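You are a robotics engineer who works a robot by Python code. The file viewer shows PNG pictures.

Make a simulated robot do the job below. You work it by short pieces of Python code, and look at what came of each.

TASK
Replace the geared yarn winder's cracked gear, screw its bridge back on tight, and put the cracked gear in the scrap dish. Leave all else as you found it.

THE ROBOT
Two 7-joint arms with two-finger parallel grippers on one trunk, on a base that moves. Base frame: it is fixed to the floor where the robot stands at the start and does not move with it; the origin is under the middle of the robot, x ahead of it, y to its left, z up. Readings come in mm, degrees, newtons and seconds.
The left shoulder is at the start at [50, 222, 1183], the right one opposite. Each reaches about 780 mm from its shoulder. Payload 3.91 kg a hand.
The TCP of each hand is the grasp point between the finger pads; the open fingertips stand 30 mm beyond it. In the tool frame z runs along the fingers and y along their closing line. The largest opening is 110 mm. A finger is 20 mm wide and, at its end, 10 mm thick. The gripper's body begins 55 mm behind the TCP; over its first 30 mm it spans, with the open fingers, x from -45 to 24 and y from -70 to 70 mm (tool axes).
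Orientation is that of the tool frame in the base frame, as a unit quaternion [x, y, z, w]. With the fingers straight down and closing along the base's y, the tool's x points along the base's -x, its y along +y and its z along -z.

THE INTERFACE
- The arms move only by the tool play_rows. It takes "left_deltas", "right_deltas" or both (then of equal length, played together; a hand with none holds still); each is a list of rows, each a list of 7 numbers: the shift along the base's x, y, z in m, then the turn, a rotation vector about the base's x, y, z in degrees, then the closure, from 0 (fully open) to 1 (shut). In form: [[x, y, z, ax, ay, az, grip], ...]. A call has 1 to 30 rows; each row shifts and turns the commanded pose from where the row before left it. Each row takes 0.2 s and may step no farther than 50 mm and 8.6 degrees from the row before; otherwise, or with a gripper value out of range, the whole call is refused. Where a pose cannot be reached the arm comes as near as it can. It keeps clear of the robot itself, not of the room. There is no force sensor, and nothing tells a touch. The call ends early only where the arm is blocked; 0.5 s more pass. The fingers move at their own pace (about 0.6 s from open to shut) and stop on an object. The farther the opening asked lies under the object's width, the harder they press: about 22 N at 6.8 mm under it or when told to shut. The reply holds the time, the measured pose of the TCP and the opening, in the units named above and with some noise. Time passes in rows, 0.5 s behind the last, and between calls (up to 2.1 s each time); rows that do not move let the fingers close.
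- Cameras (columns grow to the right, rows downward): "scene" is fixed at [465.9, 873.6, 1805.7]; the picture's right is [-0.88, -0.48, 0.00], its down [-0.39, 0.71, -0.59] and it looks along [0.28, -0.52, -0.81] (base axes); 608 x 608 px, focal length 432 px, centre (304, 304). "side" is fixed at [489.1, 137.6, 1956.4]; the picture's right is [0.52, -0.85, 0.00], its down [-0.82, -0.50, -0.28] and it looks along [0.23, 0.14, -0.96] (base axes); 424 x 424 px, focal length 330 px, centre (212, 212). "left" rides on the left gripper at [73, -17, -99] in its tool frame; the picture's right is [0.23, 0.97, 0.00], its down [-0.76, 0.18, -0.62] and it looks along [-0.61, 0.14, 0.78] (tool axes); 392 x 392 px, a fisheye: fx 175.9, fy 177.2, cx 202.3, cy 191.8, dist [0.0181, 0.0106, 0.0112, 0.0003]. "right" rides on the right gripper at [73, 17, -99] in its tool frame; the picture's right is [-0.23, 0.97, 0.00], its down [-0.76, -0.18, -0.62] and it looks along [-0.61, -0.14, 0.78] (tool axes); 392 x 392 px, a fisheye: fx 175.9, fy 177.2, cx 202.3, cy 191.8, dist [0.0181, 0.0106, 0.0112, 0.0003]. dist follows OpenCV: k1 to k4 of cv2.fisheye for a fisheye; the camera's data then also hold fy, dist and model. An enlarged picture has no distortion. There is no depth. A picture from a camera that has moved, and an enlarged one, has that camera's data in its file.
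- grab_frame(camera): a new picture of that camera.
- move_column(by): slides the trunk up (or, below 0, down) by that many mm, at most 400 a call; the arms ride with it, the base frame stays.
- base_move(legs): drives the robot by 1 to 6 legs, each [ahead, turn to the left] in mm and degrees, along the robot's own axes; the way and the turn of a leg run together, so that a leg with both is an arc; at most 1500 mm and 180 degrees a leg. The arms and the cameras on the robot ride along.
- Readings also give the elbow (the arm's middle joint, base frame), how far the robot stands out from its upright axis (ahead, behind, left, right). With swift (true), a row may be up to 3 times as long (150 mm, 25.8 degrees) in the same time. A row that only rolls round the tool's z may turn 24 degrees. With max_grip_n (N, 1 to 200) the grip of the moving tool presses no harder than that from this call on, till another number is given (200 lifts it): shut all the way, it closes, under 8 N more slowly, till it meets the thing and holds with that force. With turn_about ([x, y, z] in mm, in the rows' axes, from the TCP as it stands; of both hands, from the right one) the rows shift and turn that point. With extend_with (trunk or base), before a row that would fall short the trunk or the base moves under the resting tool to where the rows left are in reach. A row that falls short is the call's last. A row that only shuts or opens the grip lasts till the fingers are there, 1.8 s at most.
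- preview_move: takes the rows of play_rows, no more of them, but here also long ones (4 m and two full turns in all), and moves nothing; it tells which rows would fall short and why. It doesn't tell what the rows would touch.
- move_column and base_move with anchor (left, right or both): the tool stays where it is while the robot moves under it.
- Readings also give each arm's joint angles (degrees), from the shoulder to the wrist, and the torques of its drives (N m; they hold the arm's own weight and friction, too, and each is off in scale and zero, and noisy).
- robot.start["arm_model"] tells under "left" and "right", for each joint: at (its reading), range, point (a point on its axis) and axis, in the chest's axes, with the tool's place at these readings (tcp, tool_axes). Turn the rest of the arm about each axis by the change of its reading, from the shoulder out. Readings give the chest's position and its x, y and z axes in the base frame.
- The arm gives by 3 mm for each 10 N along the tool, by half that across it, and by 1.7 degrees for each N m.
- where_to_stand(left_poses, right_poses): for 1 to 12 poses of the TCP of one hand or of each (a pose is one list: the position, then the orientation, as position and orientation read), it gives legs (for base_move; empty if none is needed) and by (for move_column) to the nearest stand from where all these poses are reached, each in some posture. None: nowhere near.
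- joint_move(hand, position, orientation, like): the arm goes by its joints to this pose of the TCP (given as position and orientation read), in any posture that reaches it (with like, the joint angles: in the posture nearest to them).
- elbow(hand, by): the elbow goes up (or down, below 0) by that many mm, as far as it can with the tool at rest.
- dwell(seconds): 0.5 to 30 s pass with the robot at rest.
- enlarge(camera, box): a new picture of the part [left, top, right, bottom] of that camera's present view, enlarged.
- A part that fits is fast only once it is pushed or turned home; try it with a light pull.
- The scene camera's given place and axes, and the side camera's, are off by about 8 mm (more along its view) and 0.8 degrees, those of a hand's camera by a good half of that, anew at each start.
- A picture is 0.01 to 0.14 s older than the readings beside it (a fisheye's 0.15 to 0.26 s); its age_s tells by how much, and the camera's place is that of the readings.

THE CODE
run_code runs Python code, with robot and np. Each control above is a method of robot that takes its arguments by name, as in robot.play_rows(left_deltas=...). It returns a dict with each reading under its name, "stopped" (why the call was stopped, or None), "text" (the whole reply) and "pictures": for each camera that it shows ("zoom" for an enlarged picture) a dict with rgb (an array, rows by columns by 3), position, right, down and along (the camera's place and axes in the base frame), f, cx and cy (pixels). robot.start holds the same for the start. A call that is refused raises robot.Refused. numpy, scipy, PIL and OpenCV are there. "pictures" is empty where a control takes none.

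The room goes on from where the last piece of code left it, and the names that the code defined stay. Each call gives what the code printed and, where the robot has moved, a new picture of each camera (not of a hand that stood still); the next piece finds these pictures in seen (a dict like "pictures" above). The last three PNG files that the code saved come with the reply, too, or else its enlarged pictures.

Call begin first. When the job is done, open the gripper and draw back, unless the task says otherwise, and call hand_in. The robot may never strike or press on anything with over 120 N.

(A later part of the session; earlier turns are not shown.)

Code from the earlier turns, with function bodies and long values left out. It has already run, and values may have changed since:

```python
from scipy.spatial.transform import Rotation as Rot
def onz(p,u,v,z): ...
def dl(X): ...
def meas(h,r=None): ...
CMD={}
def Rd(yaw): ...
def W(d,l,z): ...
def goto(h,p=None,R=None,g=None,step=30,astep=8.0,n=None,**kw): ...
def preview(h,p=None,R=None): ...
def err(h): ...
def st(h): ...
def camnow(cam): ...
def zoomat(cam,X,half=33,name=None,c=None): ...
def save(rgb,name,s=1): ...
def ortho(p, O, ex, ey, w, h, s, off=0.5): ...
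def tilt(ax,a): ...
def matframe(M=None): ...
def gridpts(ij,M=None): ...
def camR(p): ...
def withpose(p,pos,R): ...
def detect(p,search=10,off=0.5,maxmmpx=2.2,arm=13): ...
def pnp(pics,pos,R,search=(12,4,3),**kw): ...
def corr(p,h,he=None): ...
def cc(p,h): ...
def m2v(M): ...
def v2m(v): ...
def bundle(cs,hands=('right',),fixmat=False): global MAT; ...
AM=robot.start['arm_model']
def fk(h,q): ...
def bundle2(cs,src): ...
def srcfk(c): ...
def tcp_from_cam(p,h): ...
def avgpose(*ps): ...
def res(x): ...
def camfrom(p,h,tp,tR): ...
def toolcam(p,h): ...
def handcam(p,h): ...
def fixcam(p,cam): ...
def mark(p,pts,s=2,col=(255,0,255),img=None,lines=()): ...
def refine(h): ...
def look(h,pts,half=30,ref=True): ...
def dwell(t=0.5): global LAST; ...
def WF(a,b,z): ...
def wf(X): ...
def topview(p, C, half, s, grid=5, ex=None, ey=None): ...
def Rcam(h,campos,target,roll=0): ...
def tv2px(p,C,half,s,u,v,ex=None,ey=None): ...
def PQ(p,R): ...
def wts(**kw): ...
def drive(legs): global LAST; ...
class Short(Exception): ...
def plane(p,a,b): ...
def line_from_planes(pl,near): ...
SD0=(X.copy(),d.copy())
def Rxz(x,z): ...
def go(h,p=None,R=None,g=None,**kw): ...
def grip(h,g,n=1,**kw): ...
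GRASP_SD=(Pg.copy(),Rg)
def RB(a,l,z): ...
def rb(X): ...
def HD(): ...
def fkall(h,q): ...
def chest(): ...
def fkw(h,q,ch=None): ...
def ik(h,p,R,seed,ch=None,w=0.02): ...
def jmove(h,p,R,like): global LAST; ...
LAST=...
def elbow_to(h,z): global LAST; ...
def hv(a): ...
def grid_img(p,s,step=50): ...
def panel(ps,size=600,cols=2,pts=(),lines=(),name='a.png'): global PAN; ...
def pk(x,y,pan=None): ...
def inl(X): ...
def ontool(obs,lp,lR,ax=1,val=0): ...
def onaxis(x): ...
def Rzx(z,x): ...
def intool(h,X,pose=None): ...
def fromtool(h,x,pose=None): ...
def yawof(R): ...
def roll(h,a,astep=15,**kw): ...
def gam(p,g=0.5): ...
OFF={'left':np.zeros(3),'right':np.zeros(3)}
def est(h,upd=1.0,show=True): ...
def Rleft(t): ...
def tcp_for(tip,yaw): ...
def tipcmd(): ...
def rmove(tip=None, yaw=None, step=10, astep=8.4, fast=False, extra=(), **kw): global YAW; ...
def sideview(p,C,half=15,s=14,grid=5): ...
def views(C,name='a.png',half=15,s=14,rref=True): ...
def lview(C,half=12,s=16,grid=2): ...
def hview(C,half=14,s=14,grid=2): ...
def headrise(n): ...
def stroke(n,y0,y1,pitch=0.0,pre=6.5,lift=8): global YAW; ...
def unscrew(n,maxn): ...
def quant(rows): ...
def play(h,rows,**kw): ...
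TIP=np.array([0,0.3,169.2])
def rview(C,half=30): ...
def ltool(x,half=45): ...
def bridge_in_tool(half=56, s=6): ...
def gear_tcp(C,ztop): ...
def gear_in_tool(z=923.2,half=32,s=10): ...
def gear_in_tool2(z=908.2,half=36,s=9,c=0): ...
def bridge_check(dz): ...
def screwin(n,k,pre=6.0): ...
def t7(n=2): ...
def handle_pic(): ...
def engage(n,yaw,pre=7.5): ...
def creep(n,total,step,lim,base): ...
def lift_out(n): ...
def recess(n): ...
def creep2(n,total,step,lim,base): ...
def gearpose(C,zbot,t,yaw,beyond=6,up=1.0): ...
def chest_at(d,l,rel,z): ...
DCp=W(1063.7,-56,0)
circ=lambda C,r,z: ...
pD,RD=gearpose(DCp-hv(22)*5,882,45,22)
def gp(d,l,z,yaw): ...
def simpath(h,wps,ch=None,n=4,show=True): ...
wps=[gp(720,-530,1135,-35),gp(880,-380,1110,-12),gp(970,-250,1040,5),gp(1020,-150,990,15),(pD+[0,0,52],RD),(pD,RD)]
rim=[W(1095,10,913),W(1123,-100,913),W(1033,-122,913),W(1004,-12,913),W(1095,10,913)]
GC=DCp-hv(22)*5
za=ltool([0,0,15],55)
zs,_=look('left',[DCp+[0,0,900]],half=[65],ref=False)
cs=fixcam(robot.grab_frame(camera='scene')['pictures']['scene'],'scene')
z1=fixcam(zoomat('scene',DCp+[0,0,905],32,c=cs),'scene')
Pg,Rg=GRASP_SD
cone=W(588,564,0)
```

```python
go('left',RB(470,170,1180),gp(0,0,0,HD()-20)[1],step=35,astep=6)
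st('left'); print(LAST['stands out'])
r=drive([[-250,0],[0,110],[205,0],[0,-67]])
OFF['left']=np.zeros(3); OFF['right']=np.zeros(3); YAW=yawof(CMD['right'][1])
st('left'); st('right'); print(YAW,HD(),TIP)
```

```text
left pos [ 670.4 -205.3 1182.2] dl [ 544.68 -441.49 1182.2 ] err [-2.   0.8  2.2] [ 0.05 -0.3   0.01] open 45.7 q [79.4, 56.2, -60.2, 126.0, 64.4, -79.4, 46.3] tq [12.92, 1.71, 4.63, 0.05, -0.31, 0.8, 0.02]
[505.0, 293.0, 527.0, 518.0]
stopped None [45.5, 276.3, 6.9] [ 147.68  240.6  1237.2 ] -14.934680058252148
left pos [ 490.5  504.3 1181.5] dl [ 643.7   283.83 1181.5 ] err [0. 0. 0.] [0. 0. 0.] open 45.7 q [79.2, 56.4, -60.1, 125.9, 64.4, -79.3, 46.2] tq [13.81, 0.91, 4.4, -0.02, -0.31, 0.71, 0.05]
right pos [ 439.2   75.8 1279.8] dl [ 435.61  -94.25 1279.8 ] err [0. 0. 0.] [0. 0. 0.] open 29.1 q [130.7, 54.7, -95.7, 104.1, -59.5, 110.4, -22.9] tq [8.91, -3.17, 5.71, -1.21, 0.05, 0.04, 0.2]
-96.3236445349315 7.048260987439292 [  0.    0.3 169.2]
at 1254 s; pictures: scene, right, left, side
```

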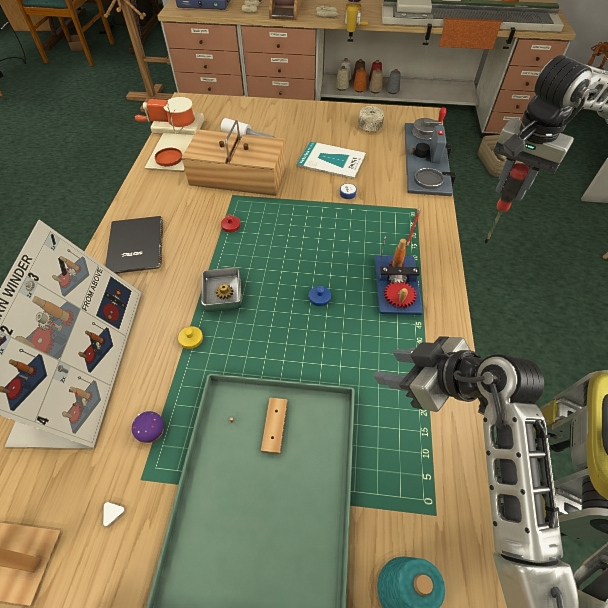

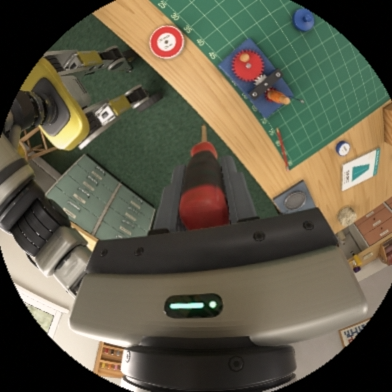

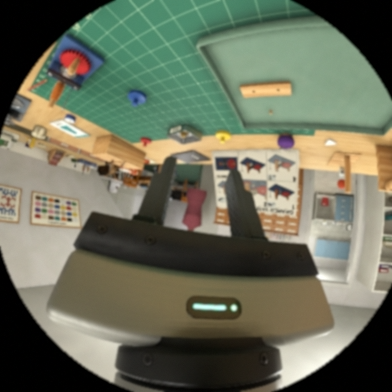

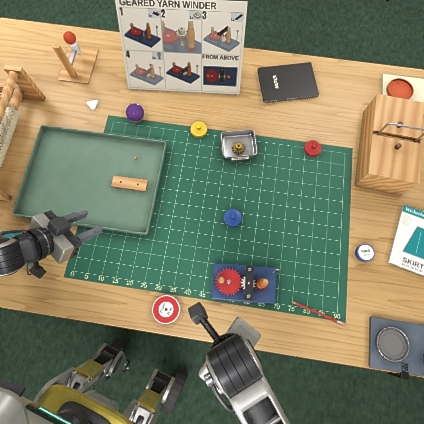

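```python
AP=HD()-55
HK=RB(470,-30,1125); print(dl(HK))
RLh=Rxz([0,0,-1],hv(AP)); pLh=HK-hv(AP)*21
print('left'); simpath('left',[(pLh-hv(AP)*70+[0,0,20],RLh),(pLh,RLh)],n=8)
print('right')
pR=HK+[0,0,48]
p0=CMD['right'][0]
wr=[(p0+(pR-p0)*k/4,Rd(YAW+(AP+98-YAW)*k/4)) for k in range(1,5)]
simpath('right',wr)
print(AM['right']['range'])
```

```text
[ 593.94   90.17 1125.  ]
left
[ 563.  176. 1145.] [ 40.  54. -55. 132.  17. -16.  46.] 0.0 elb [ 437.  633. 1099.] wr [ 498.  354. 1145.] cam [ 511.  267. 1063.]
[ 587.  110. 1125.] [ 44.  39. -61. 120.  14. -18.  43.] 0.0 elb [ 467.  566. 1070.] wr [ 522.  288. 1125.] cam [ 535.  201. 1043.]
right
[ 475.  -48. 1253.] [123.  46. -92. 102. -63. 106. -54.] 0.0 elb [ 267. -228. 1357.] wr [ 475.  -48. 1443.] cam [ 480.   35. 1356.]
[ 515.   -2. 1226.] [116.  36. -90.  97. -67. 102. -86.] 0.0 elb [ 317. -200. 1347.] wr [ 515.   -2. 1416.] cam [ 469.   68. 1329.]
[ 554.   44. 1200.] [ 110.   26.  -88.   90.  -72.  101. -121.] 0.0 elb [ 361. -162. 1331.] wr [ 554.   44. 1390.] cam [ 476.   73. 1303.]
[ 594.   90. 1173.] [ 105.   15.  -87.   79.  -77.   99. -158.] 0.0 elb [ 397. -115. 1314.] wr [ 594.   90. 1363.] cam [ 514.   67. 1276.]
[[-66.0, 170.0], [-23.0, 147.0], [-147.0, 147.0], [2.0, 144.0], [-164.0, 164.0], [-115.0, 115.0], [-172.0, 172.0]]
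at 1254 s; pictures: none, as the robot has not moved
```

```python
HK=RB(455,-50,1185); print(dl(HK))
pLh=HK-hv(AP)*21
print('left'); simpath('left',[(pLh-hv(AP)*75+[0,0,0],RLh),(pLh,RLh)],n=8)
print('right')
pR=HK+[0,0,48]
wr=[(p0+(pR-p0)*k/2,Rd(YAW+(AP-82-YAW)*k/2)) for k in range(1,3)]+[(pR+[0,0,85],Rd(AP-82))]
simpath('right',wr)
print(dl(np.array(LAST['left_elbow'])))
print(preview('left',pLh-hv(AP)*75,RLh))
```

```text
[ 574.28   74.72 1185.  ]
left
[ 541.  165. 1185.] [ 46.  52. -56. 138.  19. -25.  49.] 0.0 elb [ 455.  621. 1110.] wr [ 476.  343. 1185.] cam [ 490.  256. 1103.]
[ 567.   94. 1185.] [ 53.  36. -61. 125.  18. -29.  46.] 0.0 elb [ 493.  546. 1093.] wr [ 502.  273. 1185.] cam [ 516.  185. 1103.]
right
[ 505.  -10. 1256.] [127.  37. -99.  96. -59. 100.  -0.] 0.0 elb [ 293. -195. 1385.] wr [ 505.  -10. 1446.] cam [ 575.   36. 1359.]
[ 574.   75. 1233.] [ 123.   17. -102.   79.  -59.   94.   17.] 0.0 elb [ 360. -116. 1390.] wr [ 574.   75. 1423.] cam [ 655.   98. 1336.]
[ 574.   75. 1318.] [129.  12. -99.  64. -55. 106.  12.] 0.0 elb [ 353.  -87. 1419.] wr [ 574.   75. 1508.] cam [ 655.   98. 1421.]
[ 487.54  624.76 1214.7 ]
every row is in reach
at 1254 s; pictures: scene, side
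```

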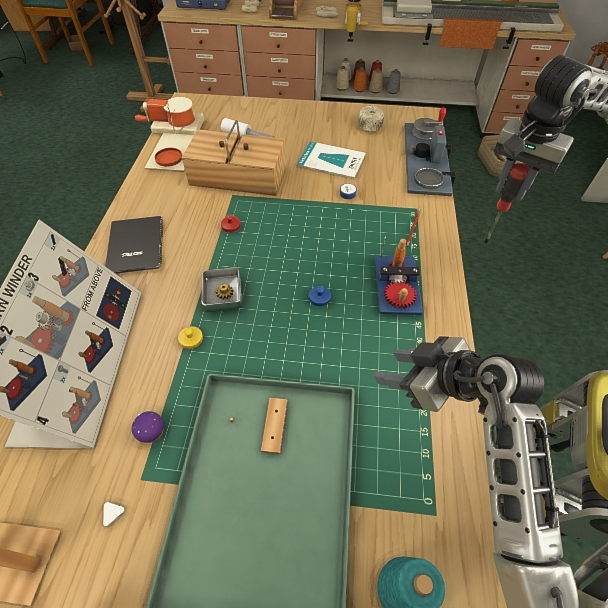

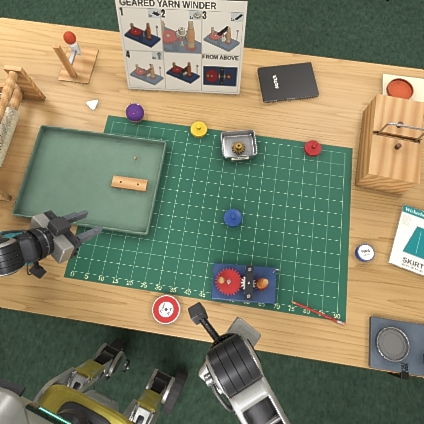

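```python
HK=RB(470,-50,1185); pLh=HK-hv(AP)*21; pR=HK+[0,0,48]
pw=pLh-hv(AP)*75
p0,Ra=CMD['left'][0].copy(),CMD['left'][1]; rv=(RLh*Ra.inv()).as_rotvec()
for k in (1,2,3):
    go('left',p0+(pw-p0)*k/3,Rot.from_rotvec(rv*k/3)*Ra,step=30,astep=7)
    print(dl(np.array(LAST['left_elbow'])))
    if LAST['left_elbow'][2]<1190: elbow_to('left',1215); print(' ->',dl(np.array(LAST['left_elbow'])))
    st('left')
rmove(pR-[0,0,169.2],AP-82,step=25)
dwell(0.6); st('right'); st('left')
za=ltool([0,0,96],50)
cs=fixcam(robot.grab_frame(camera='scene')['pictures']['scene'],'scene')
z1=fixcam(zoomat('scene',HK,60,c=cs),'scene')
panel([za,z1],size=800)
```

```text
[ 472.75  639.68 1189.3 ]
 -> [ 471.63  643.59 1213.1 ]
left pos [ 479.9  454.3 1182.3] dl [ 615.14  241.45 1182.3 ] err [ 1.2 -1.1 -0.4] [ 0.17 -0.05  0.14] open 45.7 q [78.6, 61.0, -67.9, 134.0, 53.5, -57.0, 50.9] tq [12.53, 0.68, 4.68, -0.09, -0.26, 0.71, 0.01]
[ 467.21  641.17 1188.6 ]
 -> [ 467.81  645.34 1210.3 ]
left pos [ 466.3  405.8 1185. ] dl [ 584.36  201.57 1185.  ] err [-0.6 -0.7  1.2] [-0.03  0.05  0.11] open 45.7 q [78.3, 61.7, -78.1, 137.3, 31.3, -36.5, 62.0] tq [11.29, 1.01, 4.48, 0.51, -0.22, 0.71, -0.02]
[ 474.38  625.55 1151.5 ]
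 -> [ 483.25  625.63 1213.  ]
left pos [ 453.2  356.7 1186.3] dl [ 553.82  160.95 1186.3 ] err [-1.9 -0.8  1.3] [ 0.04  0.38 -0.05] open 45.7 q [81.9, 56.9, -93.2, 134.5, -18.9, -23.3, 99.7] tq [12.27, 0.28, 4.72, 1.05, -0.18, -0.09, -0.01]
right pos [ 520.   288.1 1234.1] dl [ 590.06   72.33 1234.1 ] err [0.9 1.7 1.1] [-0.07 -0.13  0.34] open 29.1 q [121.4, 14.8, -102.0, 73.9, -60.1, 95.5, 14.0] tq [12.97, 0.46, 5.6, -1.97, 0.06, 0.08, 0.16]
left pos [ 453.3  356.5 1186.4] dl [ 553.84  160.73 1186.4 ] err [-1.8 -1.   1.4] [0.15 0.42 0.06] open 45.7 q [81.6, 56.9, -93.1, 134.5, -19.0, -23.3, 99.6] tq [12.62, 0.58, 4.58, 1.21, -0.22, -0.18, 0.05]
at 1264 s; pictures: scene, right, left, side, a.png
```

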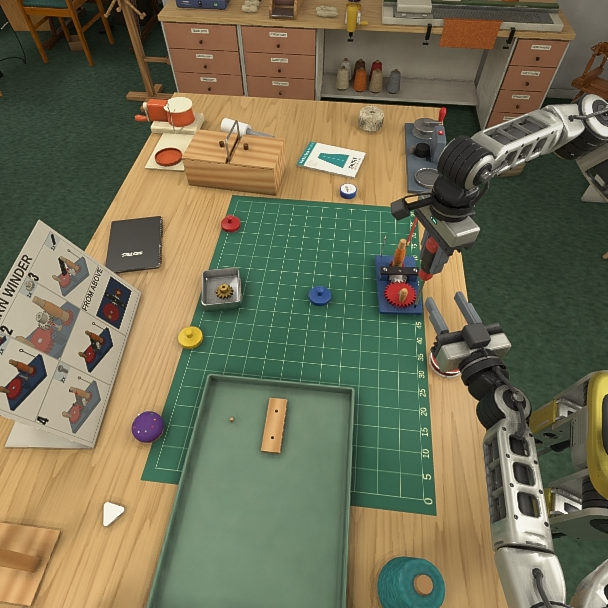

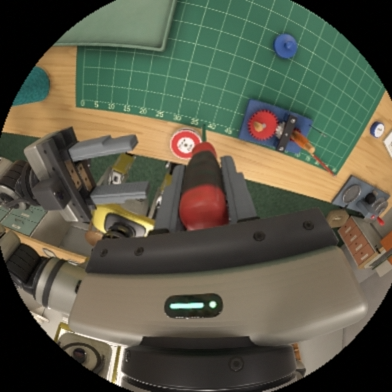

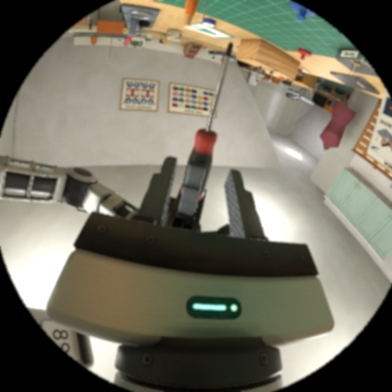

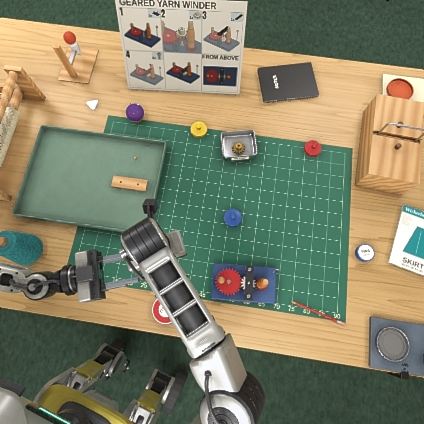

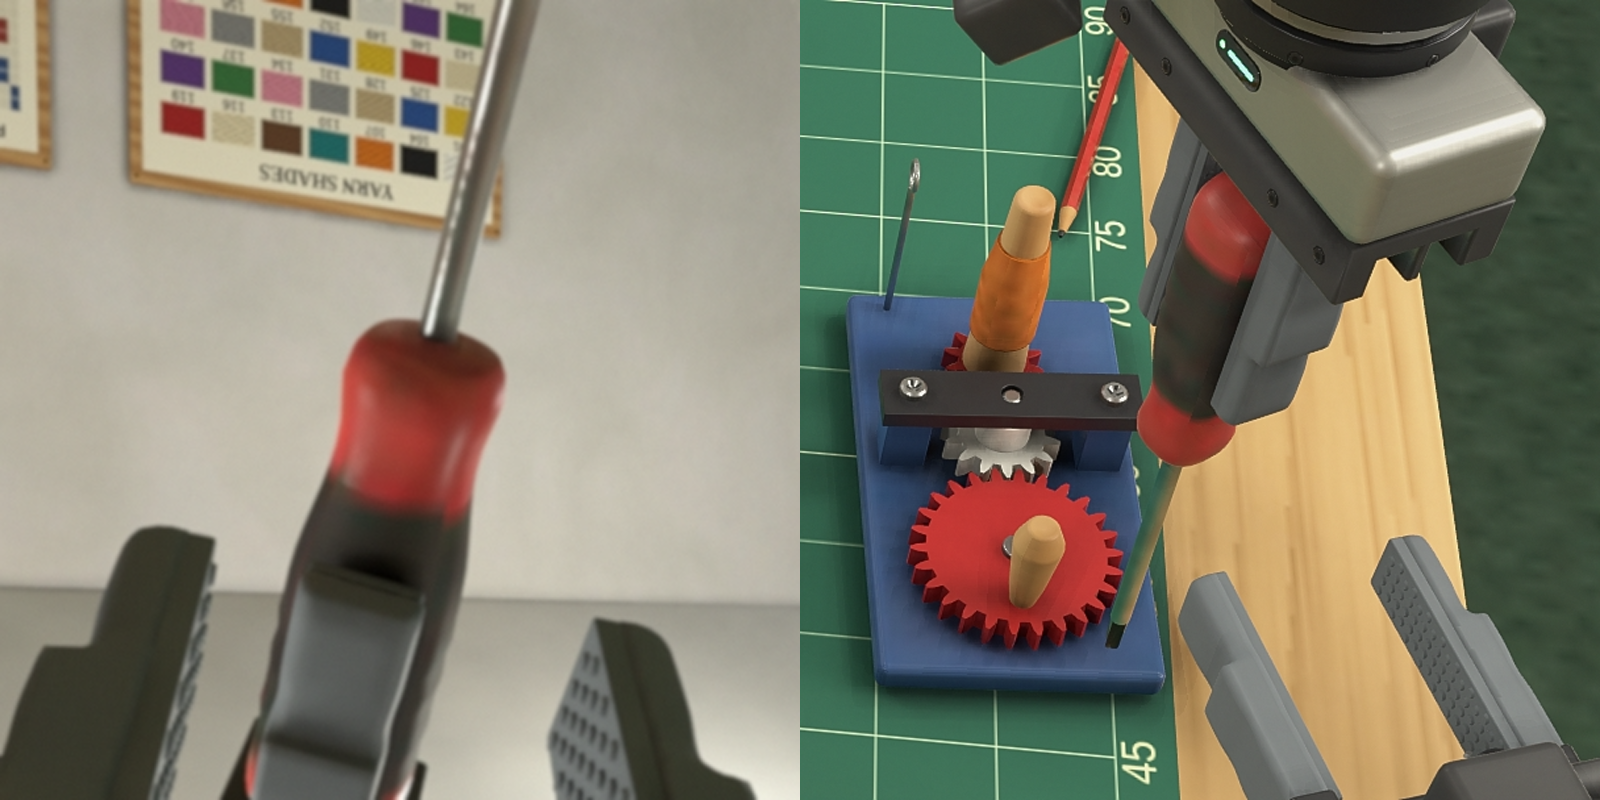

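```python
rmove(None,AP-88)
go('left',pLh-hv(AP)*30,RLh,step=20)
dwell(0.6); st('left'); st('right'); print(dl(np.array(LAST['left_elbow'])))
pl,Rl=meas('left'); pr,Rr=meas('right')
print('axis in left tool',Rl.inv().apply(pr+Rr.apply([0,0,48])-pl))
za=ltool([10,0,51],50)
def rtool(x,half=45):
    c=toolcam(camnow('right'),'right'); return toolcam(zoomat('right',x,half,c=c),'right')
zb=rtool([0,0,48],55)
axl=[[np.array([x,0,51.]) for x in (-40,0,19,121)]]
a=mark(za,[[0,0,51],[19,0,51]],800/za['rgb'].shape[0],lines=axl)[:800,:800]
b=mark(zb,[[0,0,48]],800/zb['rgb'].shape[0])[:800,:800]
save(np.hstack([a,b]),'a.png')
```

```text
left pos [ 484.7  323.3 1186.2] dl [ 570.52  118.19 1186.2 ] err [-0.5 -0.8  1.2] [ 0.19  0.31 -0.05] open 45.7 q [83.6, 47.1, -94.2, 127.3, -17.3, -25.9, 99.6] tq [13.54, 1.12, 4.97, 1.25, -0.3, -0.09, 0.04]
right pos [ 519.   287.3 1233.5] dl [ 588.83   71.96 1233.5 ] err [-0.2  0.8  0.5] [-0.01  0.03 -0.18] open 29.1 q [122.1, 14.7, -103.1, 73.9, -59.3, 94.9, 20.0] tq [13.12, 0.63, 5.69, -1.8, 0.07, 0.08, 0.22]
[ 515.8   580.98 1213.2 ]
axis in left tool [ 0.41  1.39 49.71]
at 1266 s; pictures: scene, right, left, side, a.png
```

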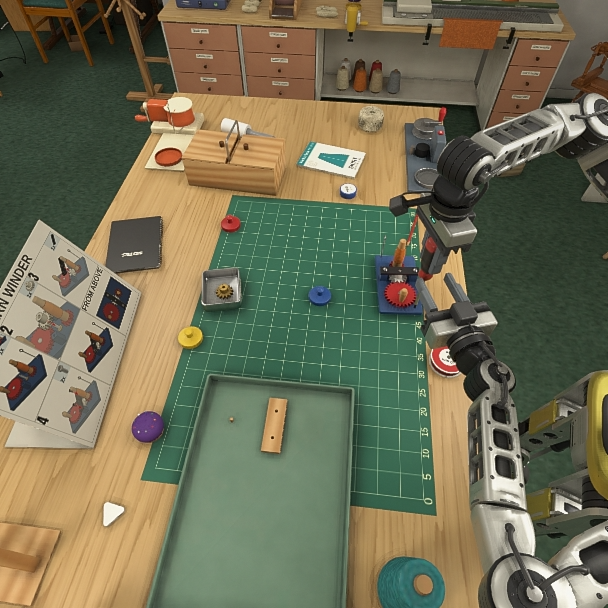

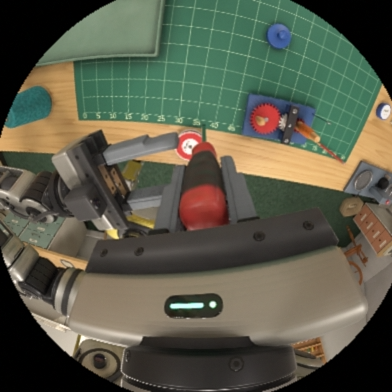

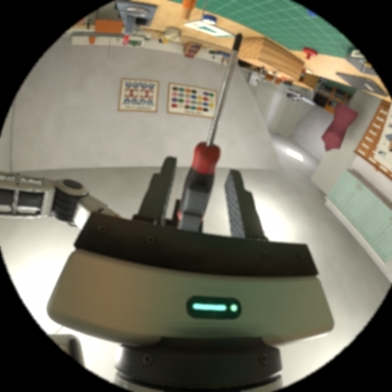

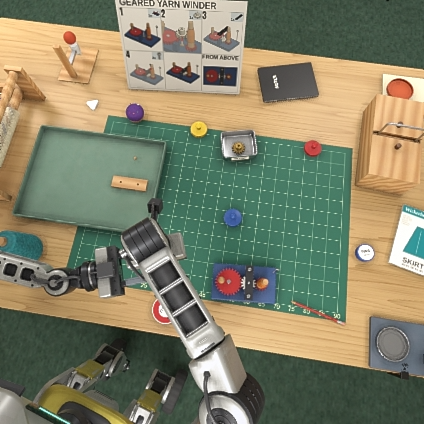

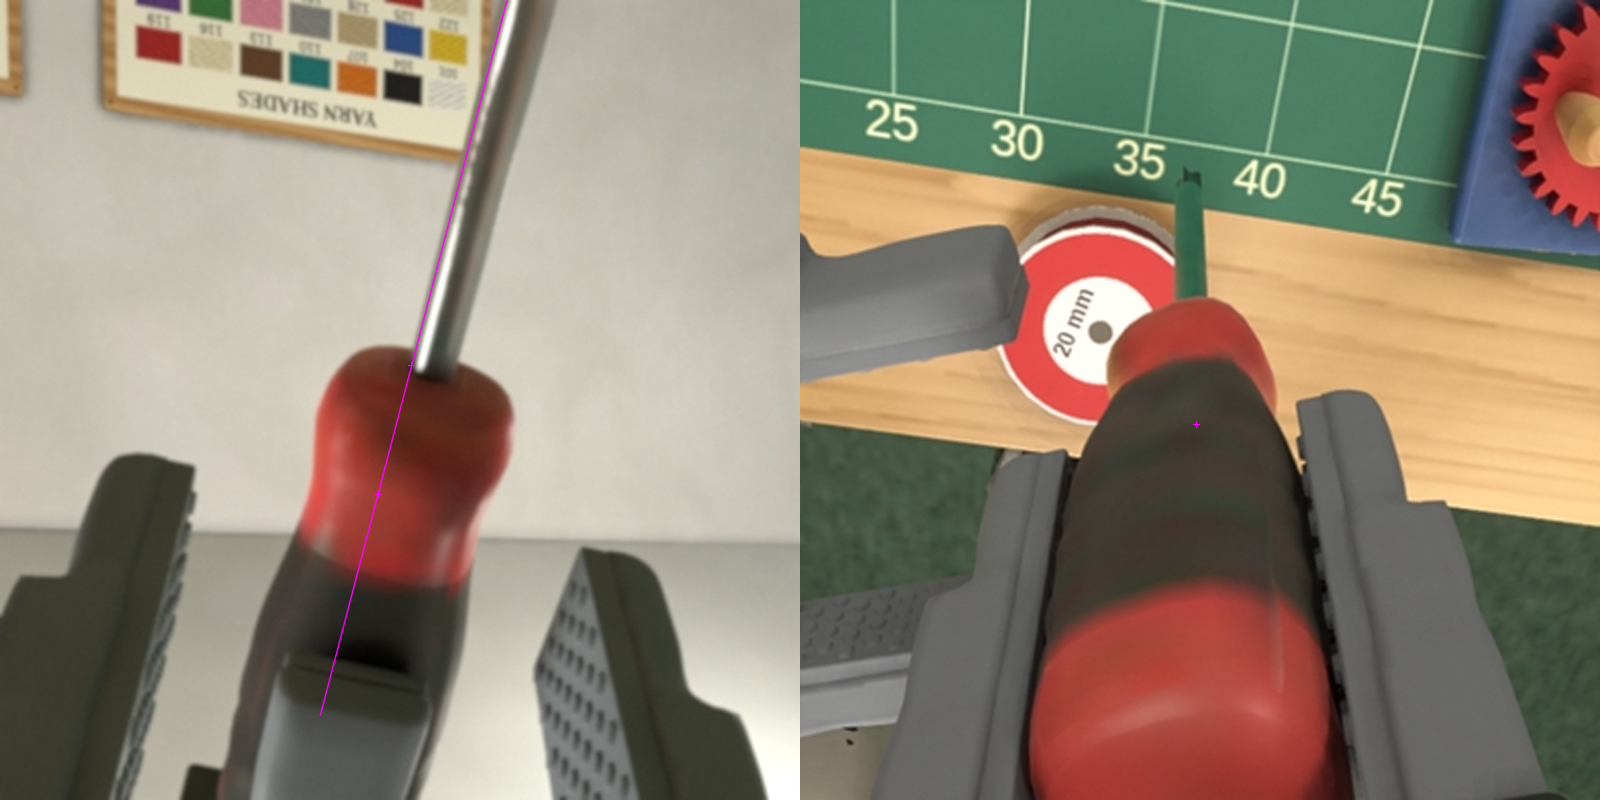

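```python
s=za['rgb'].shape[0]/800
X=onz(za,436*s,373*s,50); X2=onz(za,528*s,10*s,50); print(X,X2)
dy=X[1]-0.2
pL2=pLh+RLh.apply([0,dy,0])-hv(AP)*0.5
go('left',pL2-hv(AP)*25,RLh)
go('left',pL2,RLh,step=9)
dwell(0.6); st('left'); st('right'); print(dl(np.array(LAST['left_elbow'])))
za=ltool([10,0,21],55); zb=rtool([0,0,48],55)
a=mark(za,[[0,0,21],[19,0,21]],800/za['rgb'].shape[0],lines=[[np.array([x,0,21.]) for x in (-40,0,19,121)]])[:800,:800]
b=mark(zb,[[0,0,48]],800/zb['rgb'].shape[0])[:800,:800]
save(np.hstack([a,b]),'a.png')
```

```text
[19.14  3.14 50.  ] [61.05  2.33 50.  ]
left pos [ 507.4  303.9 1186.7] dl [ 584.3   91.7 1186.7] err [ 0.3 -0.3  1.7] [0.12 0.34 0.02] open 45.7 q [83.6, 41.6, -93.5, 121.6, -16.1, -25.7, 99.0] tq [15.26, 0.97, 4.95, 1.1, -0.26, -0.12, 0.03]
right pos [ 519.   287.3 1233.5] dl [ 588.83   71.96 1233.5 ] err [-0.2  0.8  0.5] [-0.01  0.03 -0.18] open 29.1 q [122.1, 14.7, -103.1, 74.0, -59.3, 94.9, 20.0] tq [12.89, 1.07, 5.79, -1.65, 0.05, 0.03, 0.18]
[ 526.26  555.62 1209.2 ]
at 1268 s; pictures: scene, left, side, a.png
```

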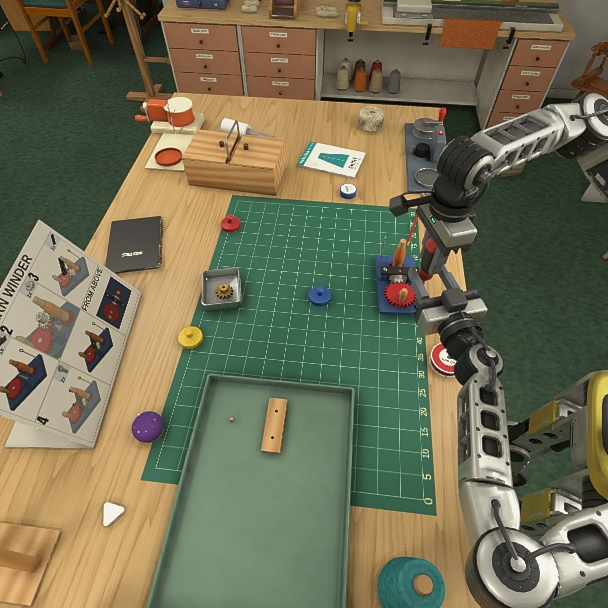

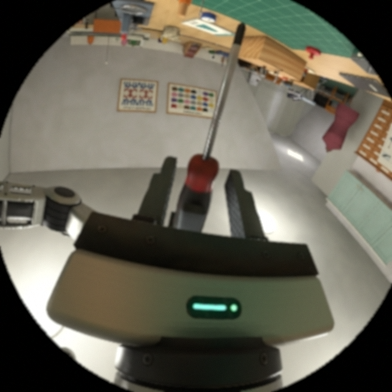

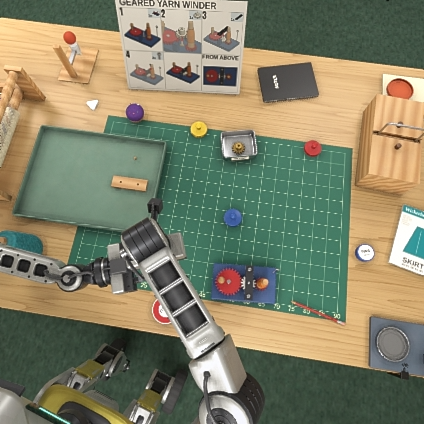

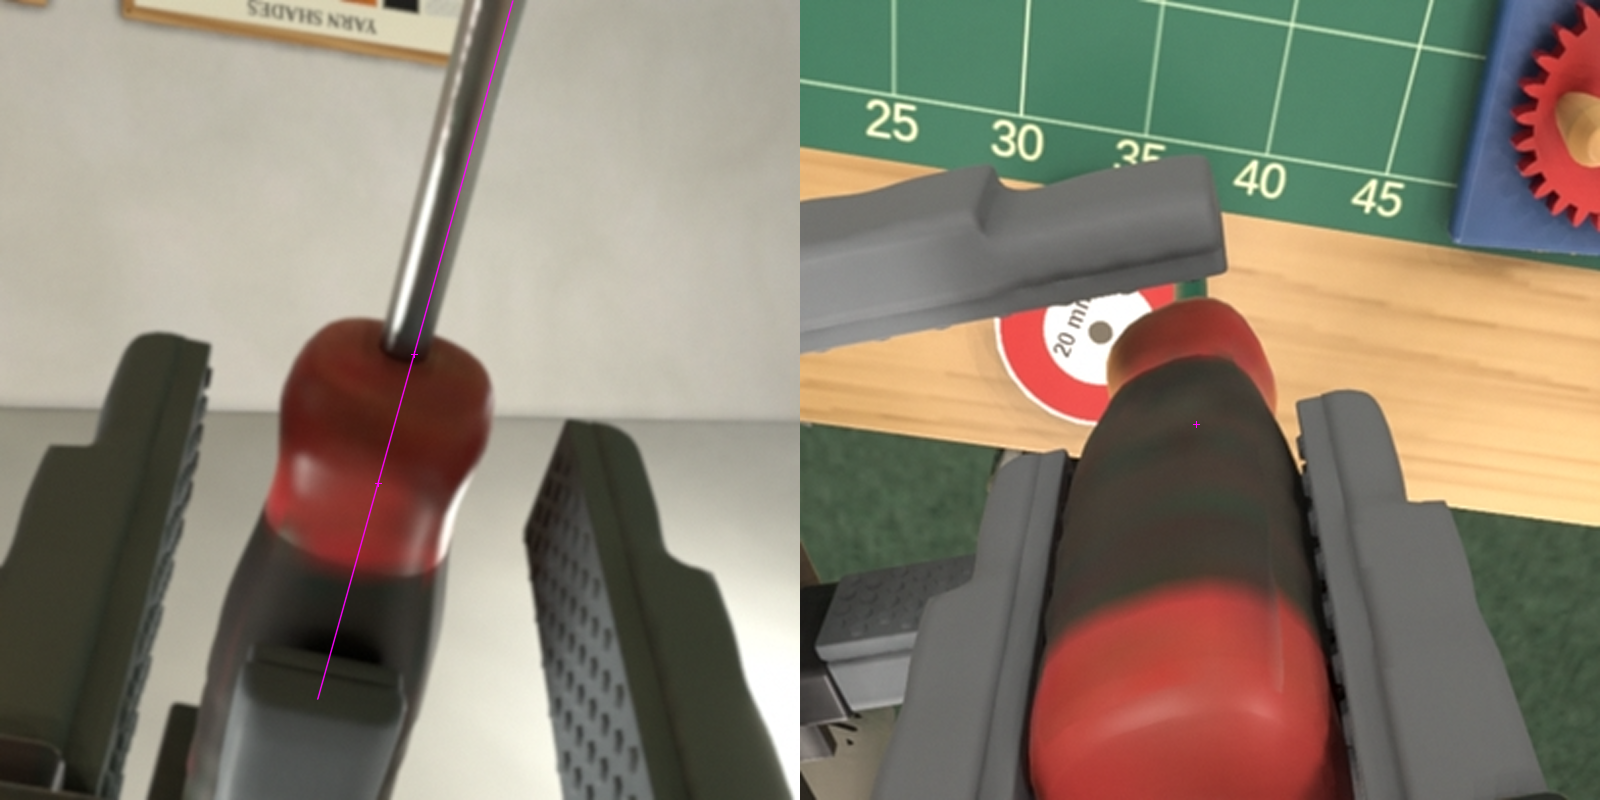

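```python
pl,Rl=meas('left'); pr,Rr=meas('right')
def l2r(x): return Rr.inv().apply(pl+Rl.apply(x)-pr)
fl=[[l2r([x,sg*22.85,z]) for x,z in ((-10,0),(-10,30),(10,30),(10,0))] for sg in (-1,1)]
print('axis in left tool',Rl.inv().apply(pr+Rr.apply([0,0,48])-pl))
s=zb['rgb'].shape[0]/800
X=onz(zb,(1226-800)*s,270*s,37); print(X, Rl.inv().apply(pr+Rr.apply(X)-pl))
cd=fixcam(robot.grab_frame(camera='side')['pictures']['side'],'side'); cs=fixcam(robot.grab_frame(camera='scene')['pictures']['scene'],'scene')
z1=fixcam(zoomat('scene',HK,35,c=cs),'scene')
flw=[[pl+Rl.apply([x,sg*22.85,z]) for x,z in ((-10,0),(-10,30),(10,30),(10,0))] for sg in (-1,1)]+[[pr+Rr.apply([0,0,z]) for z in (0,48,169)]]
save(np.hstack([mark(zb,[],800/zb['rgb'].shape[0],lines=fl)[:800,:800],mark(z1,[],800/z1['rgb'].shape[0],lines=flw)[:800,:800]]),'a.png')
```

```text
axis in left tool [ 1.1  -2.52 20.1 ]
[26.14  9.32 37.  ] [-10.    23.88  28.53]
at 1268 s; pictures: a.png
```

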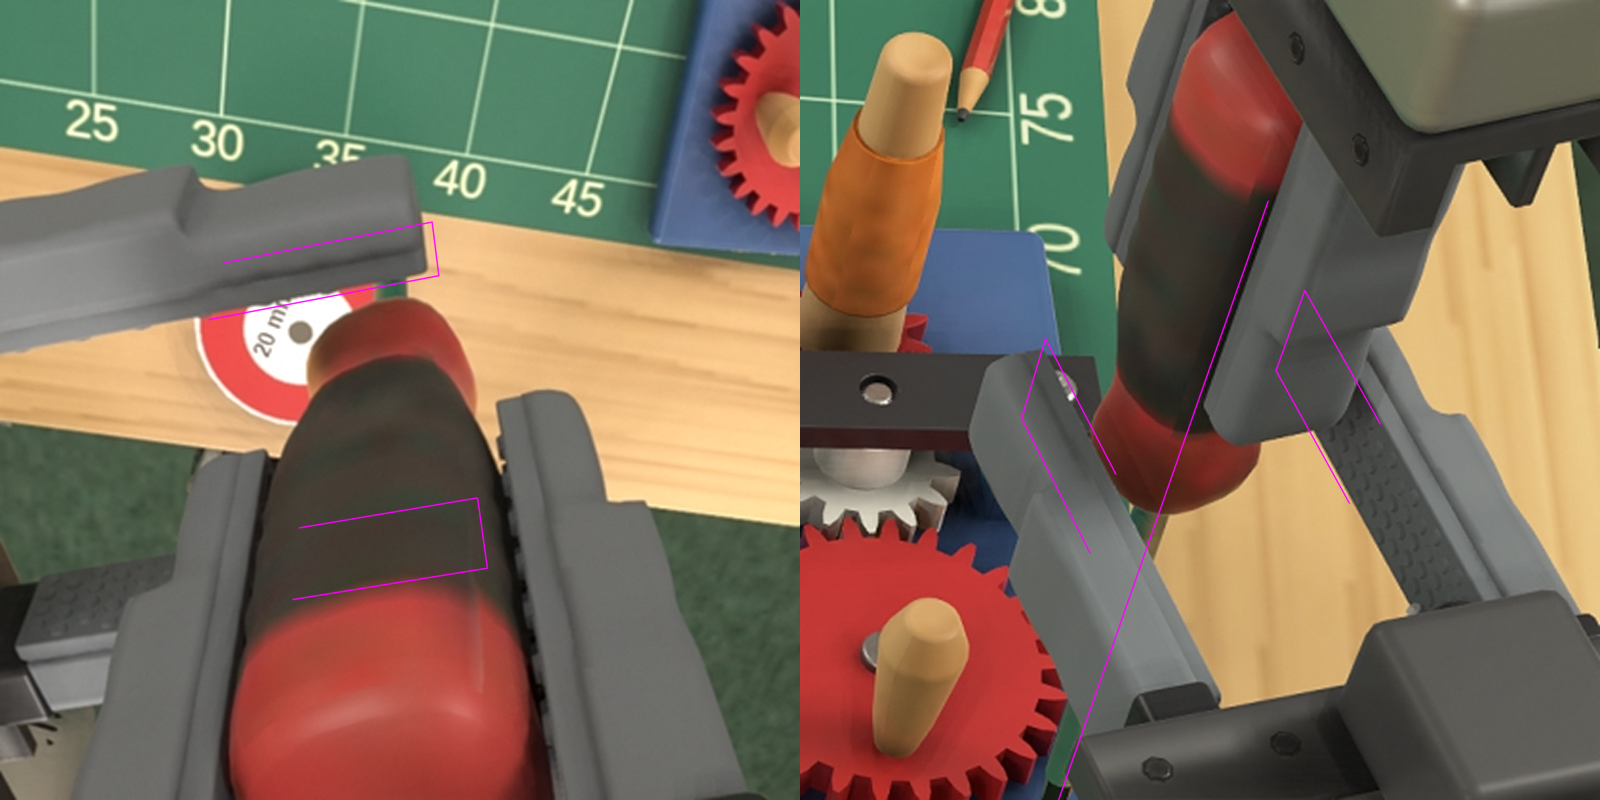

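```python
pL3=pL2+RLh.apply([0,-0.6,1.5])
go('left',pL3,RLh)
grip('left',1-33/110,1)
grip('left',1.0,1); dwell(0.7); st('left'); st('right')
za=ltool([10,0,21],55); zb=rtool([0,0,48],55)
a=mark(za,[[0,0,20],[19,0,20]],800/za['rgb'].shape[0],lines=[[np.array([x,0,20.]) for x in (-40,0,19,121)]])[:800,:800]
b=mark(zb,[[0,0,48]],800/zb['rgb'].shape[0])[:800,:800]
save(np.hstack([a,b]),'a.png')
```

```text
left pos [ 506.5  303.2 1186. ] dl [ 583.2    91.38 1186.  ] err [-1.2  0.5  1. ] [ 0.04  0.38 -0.05] open 26.9 q [83.5, 41.3, -93.5, 121.5, -16.0, -25.8, 99.0] tq [14.97, 0.74, 5.17, 0.85, -0.24, -0.15, 0.0]
right pos [ 519.   287.3 1233.5] dl [ 588.83   71.96 1233.5 ] err [-0.2  0.8  0.5] [-0.01  0.03 -0.18] open 29.1 q [122.1, 14.7, -103.1, 74.0, -59.3, 94.8, 20.0] tq [12.9, 0.58, 5.67, -1.69, 0.02, 0.08, 0.17]
at 1270 s; pictures: scene, left, side, a.png
```

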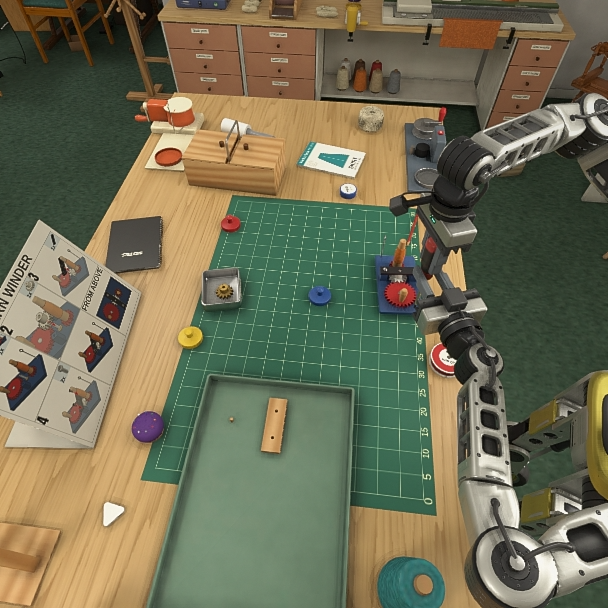

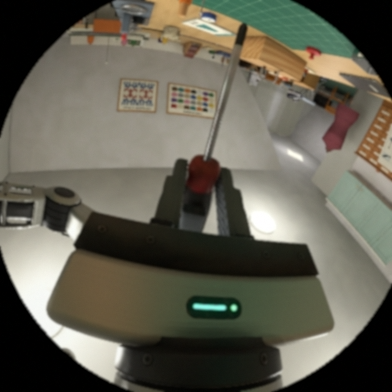

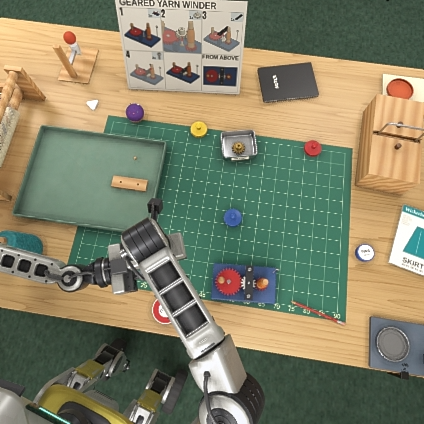

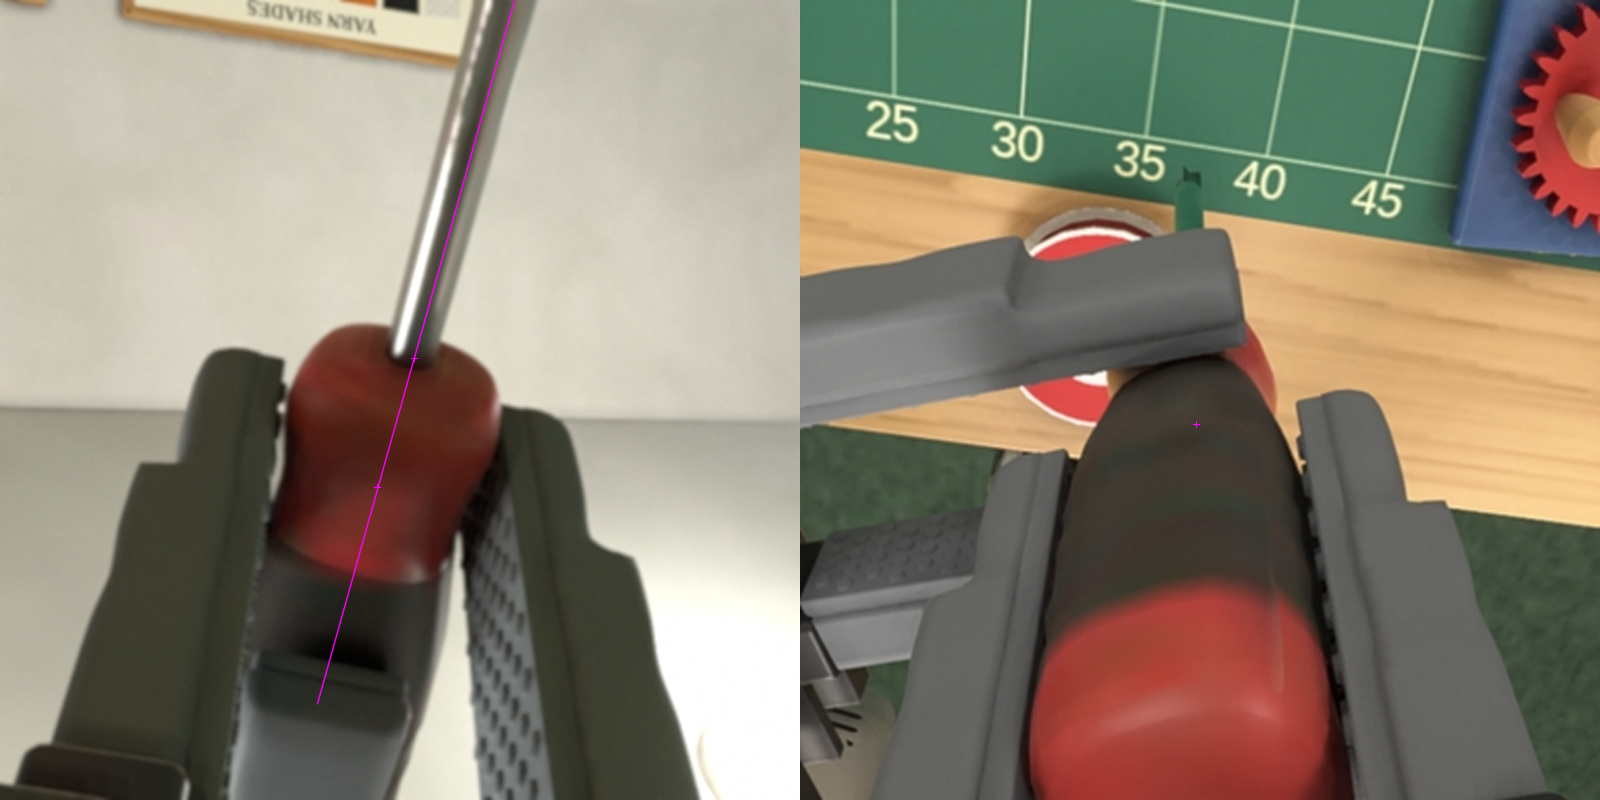

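```python
grip('left',1.0,1,max_grip_n=200); st('left')
grip('right',1-52/110,1); dwell(0.6); st('right'); st('left')
za=ltool([10,0,21],55)
goto('right',CMD['right'][0]+[0,0,90],step=20)
dwell(0.5); st('right'); st('left')
zc=ltool([10,0,21],55)
cs=fixcam(robot.grab_frame(camera='scene')['pictures']['scene'],'scene')
z1=fixcam(zoomat('scene',HK,60,c=cs),'scene')
ax_=[[np.array([x,0,20.]) for x in (-40,0,19,121)]]
save(np.hstack([mark(z,[[0,0,20],[19,0,20]],600/z['rgb'].shape[0],lines=ax_)[:600,:600] for z in (za,zc)]+[mark(z1,[],600/z1['rgb'].shape[0])[:600,:600]]),'a.png')
```

```text
left pos [ 506.5  303.2 1186. ] dl [ 583.2    91.38 1186.  ] err [-1.2  0.5  1. ] [0.08 0.27 0.06] open 26.9 q [83.5, 41.3, -93.5, 121.5, -16.0, -25.8, 99.0] tq [15.55, 0.78, 4.91, 0.93, -0.27, -0.15, 0.02]
right pos [ 519.1  287.3 1233.4] dl [ 588.93   71.92 1233.4 ] err [-0.1  0.8  0.4] [-0.01  0.03 -0.18] open 51.9 q [122.1, 14.7, -103.1, 74.0, -59.3, 94.8, 20.0] tq [12.61, 0.62, 5.42, -1.71, 0.08, 0.06, 0.19]
left pos [ 506.5  303.3 1185.9] dl [ 583.24   91.48 1185.9 ] err [-1.2  0.6  0.9] [ 0.19  0.31 -0.05] open 26.9 q [83.6, 41.3, -93.6, 121.5, -16.0, -25.8, 98.9] tq [15.95, 0.07, 5.42, 1.14, -0.29, -0.16, 0.01]
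right pos [ 518.3  286.7 1322.4] dl [ 587.96   71.67 1322.4 ] err [-0.9  0.2 -0.6] [-0.01  0.03 -0.18] open 51.9 q [128.0, 9.2, -99.2, 58.2, -56.3, 107.2, 14.2] tq [11.93, 0.88, 4.39, -1.76, 0.02, 0.03, 0.2]
left pos [ 506.5  303.2 1185.8] dl [ 583.2    91.38 1185.8 ] err [-1.2  0.5  0.8] [0.12 0.34 0.02] open 26.9 q [83.6, 41.3, -93.6, 121.5, -16.0, -25.8, 98.9] tq [15.84, 0.61, 5.42, 1.14, -0.31, -0.2, 0.05]
at 1274 s; pictures: scene, right, left, side, a.png
```

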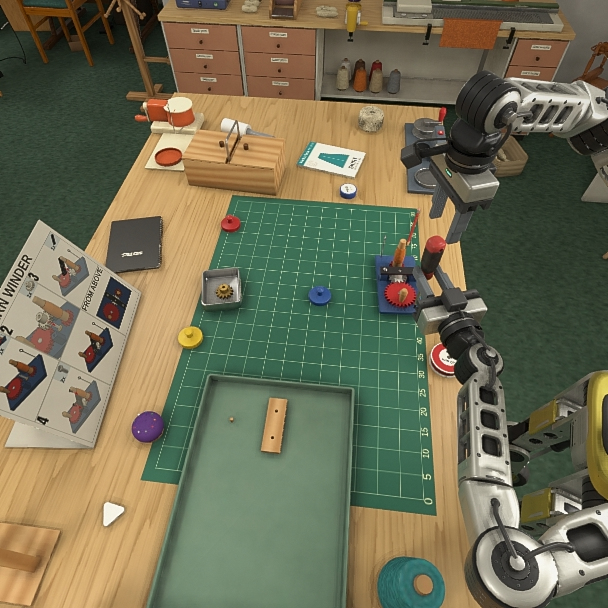

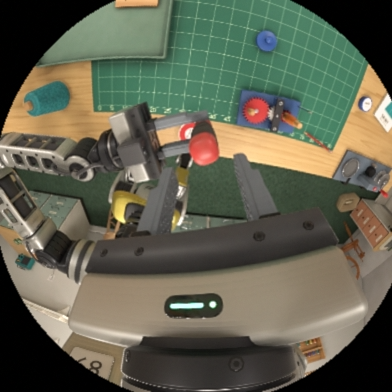

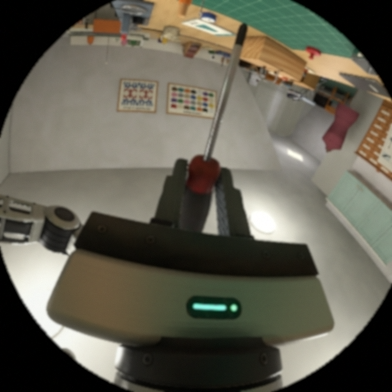

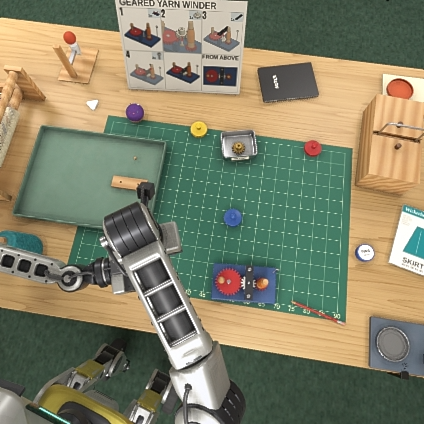

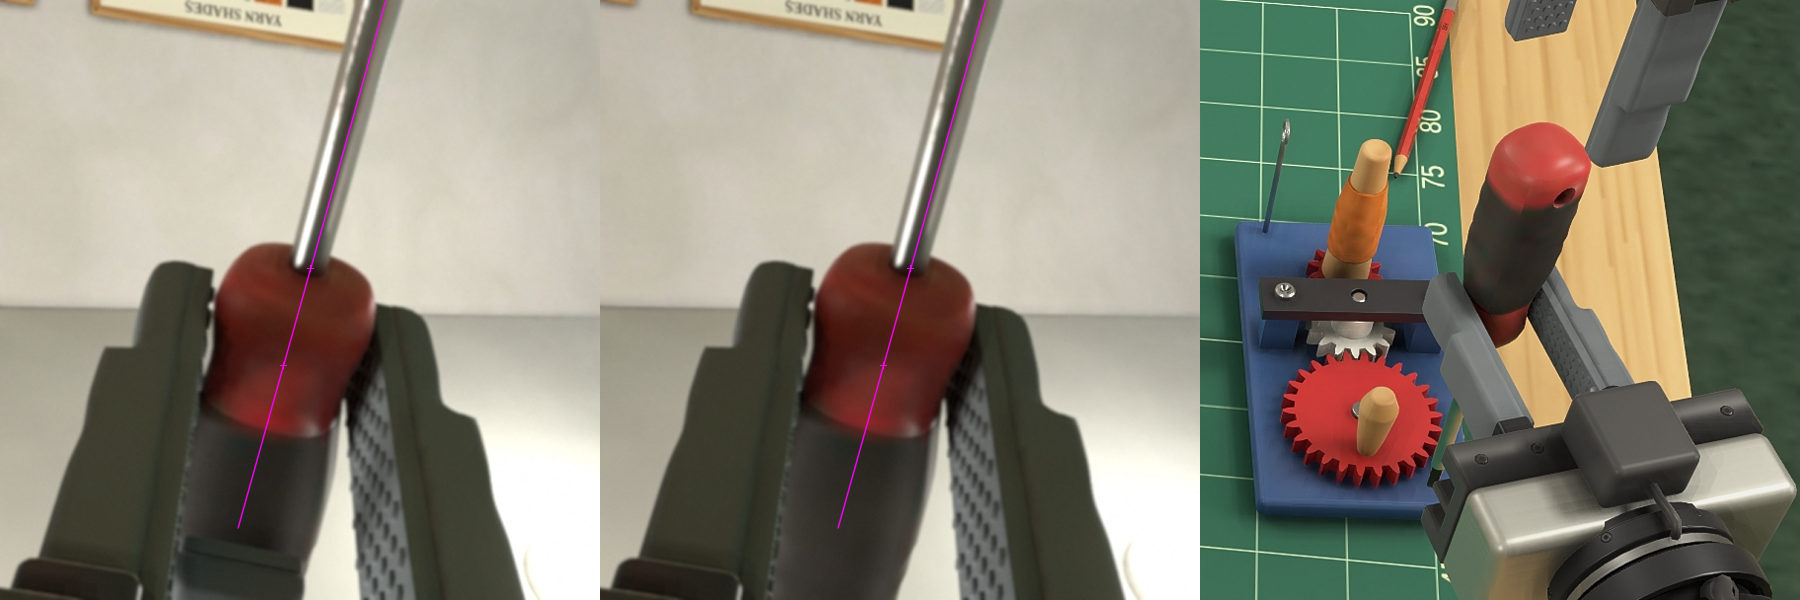

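```python
goto('right',CMD['right'][0]-[0,0,45],step=15)
dwell(0.5); zb0=rtool([0,0,20],55)
goto('right',CMD['right'][0]-[0,0,45],step=12)
dwell(0.6); st('right'); st('left')
zb=rtool([0,0,20],55)
za=ltool([0,0,21],55)
save(np.hstack([mark(z,[[0,0,0],[0,0,48]],600/z['rgb'].shape[0])[:600,:600] for z in (zb0,zb)]+[mark(za,[],600/za['rgb'].shape[0],lines=ax_)[:600,:600]]),'a.png')
names=[k for k,v in list(globals().items()) if isinstance(v,dict) and 'rgb' in v]
print(names)
```

```text
right pos [ 520.5  287.4 1235.5] dl [ 590.26   71.49 1235.5 ] err [1.3 0.9 2.5] [-0.01  0.03 -0.18] open 51.9 q [122.1, 14.6, -103.0, 73.8, -59.3, 94.9, 20.0] tq [12.69, 0.62, 5.24, -1.82, 0.04, 0.07, 0.21]
left pos [ 506.5  303.3 1185.9] dl [ 583.24   91.48 1185.9 ] err [-1.2  0.6  0.9] [0.12 0.34 0.02] open 26.9 q [83.6, 41.3, -93.6, 121.5, -16.0, -25.8, 98.9] tq [15.69, 0.53, 5.32, 0.92, -0.3, -0.18, 0.05]
['z1', 'z2', 'z3', 'ws', 'wc', 'tc', 'ts', 'zl', 'c', 'cs', 'sc', 'cd', 'a2', 'b2', 'Ss', 'Sd', 'za', 'Zs', 'zl_', 'zs_', 'c1', 'Zd', 'zb', 'B0p', 'B1p', 'B2p', 'zd', 'Gbp', 'Gcp', 'zd2', 'Nap', 'Ncp', 'Ndp', 'B7p', 'HP0', 'hp', 'hp1', 'dd_', 'ds_', 'zb_', 'z4', 'zc', 'zb0']
at 1277 s; pictures: scene, right, side, a.png
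```

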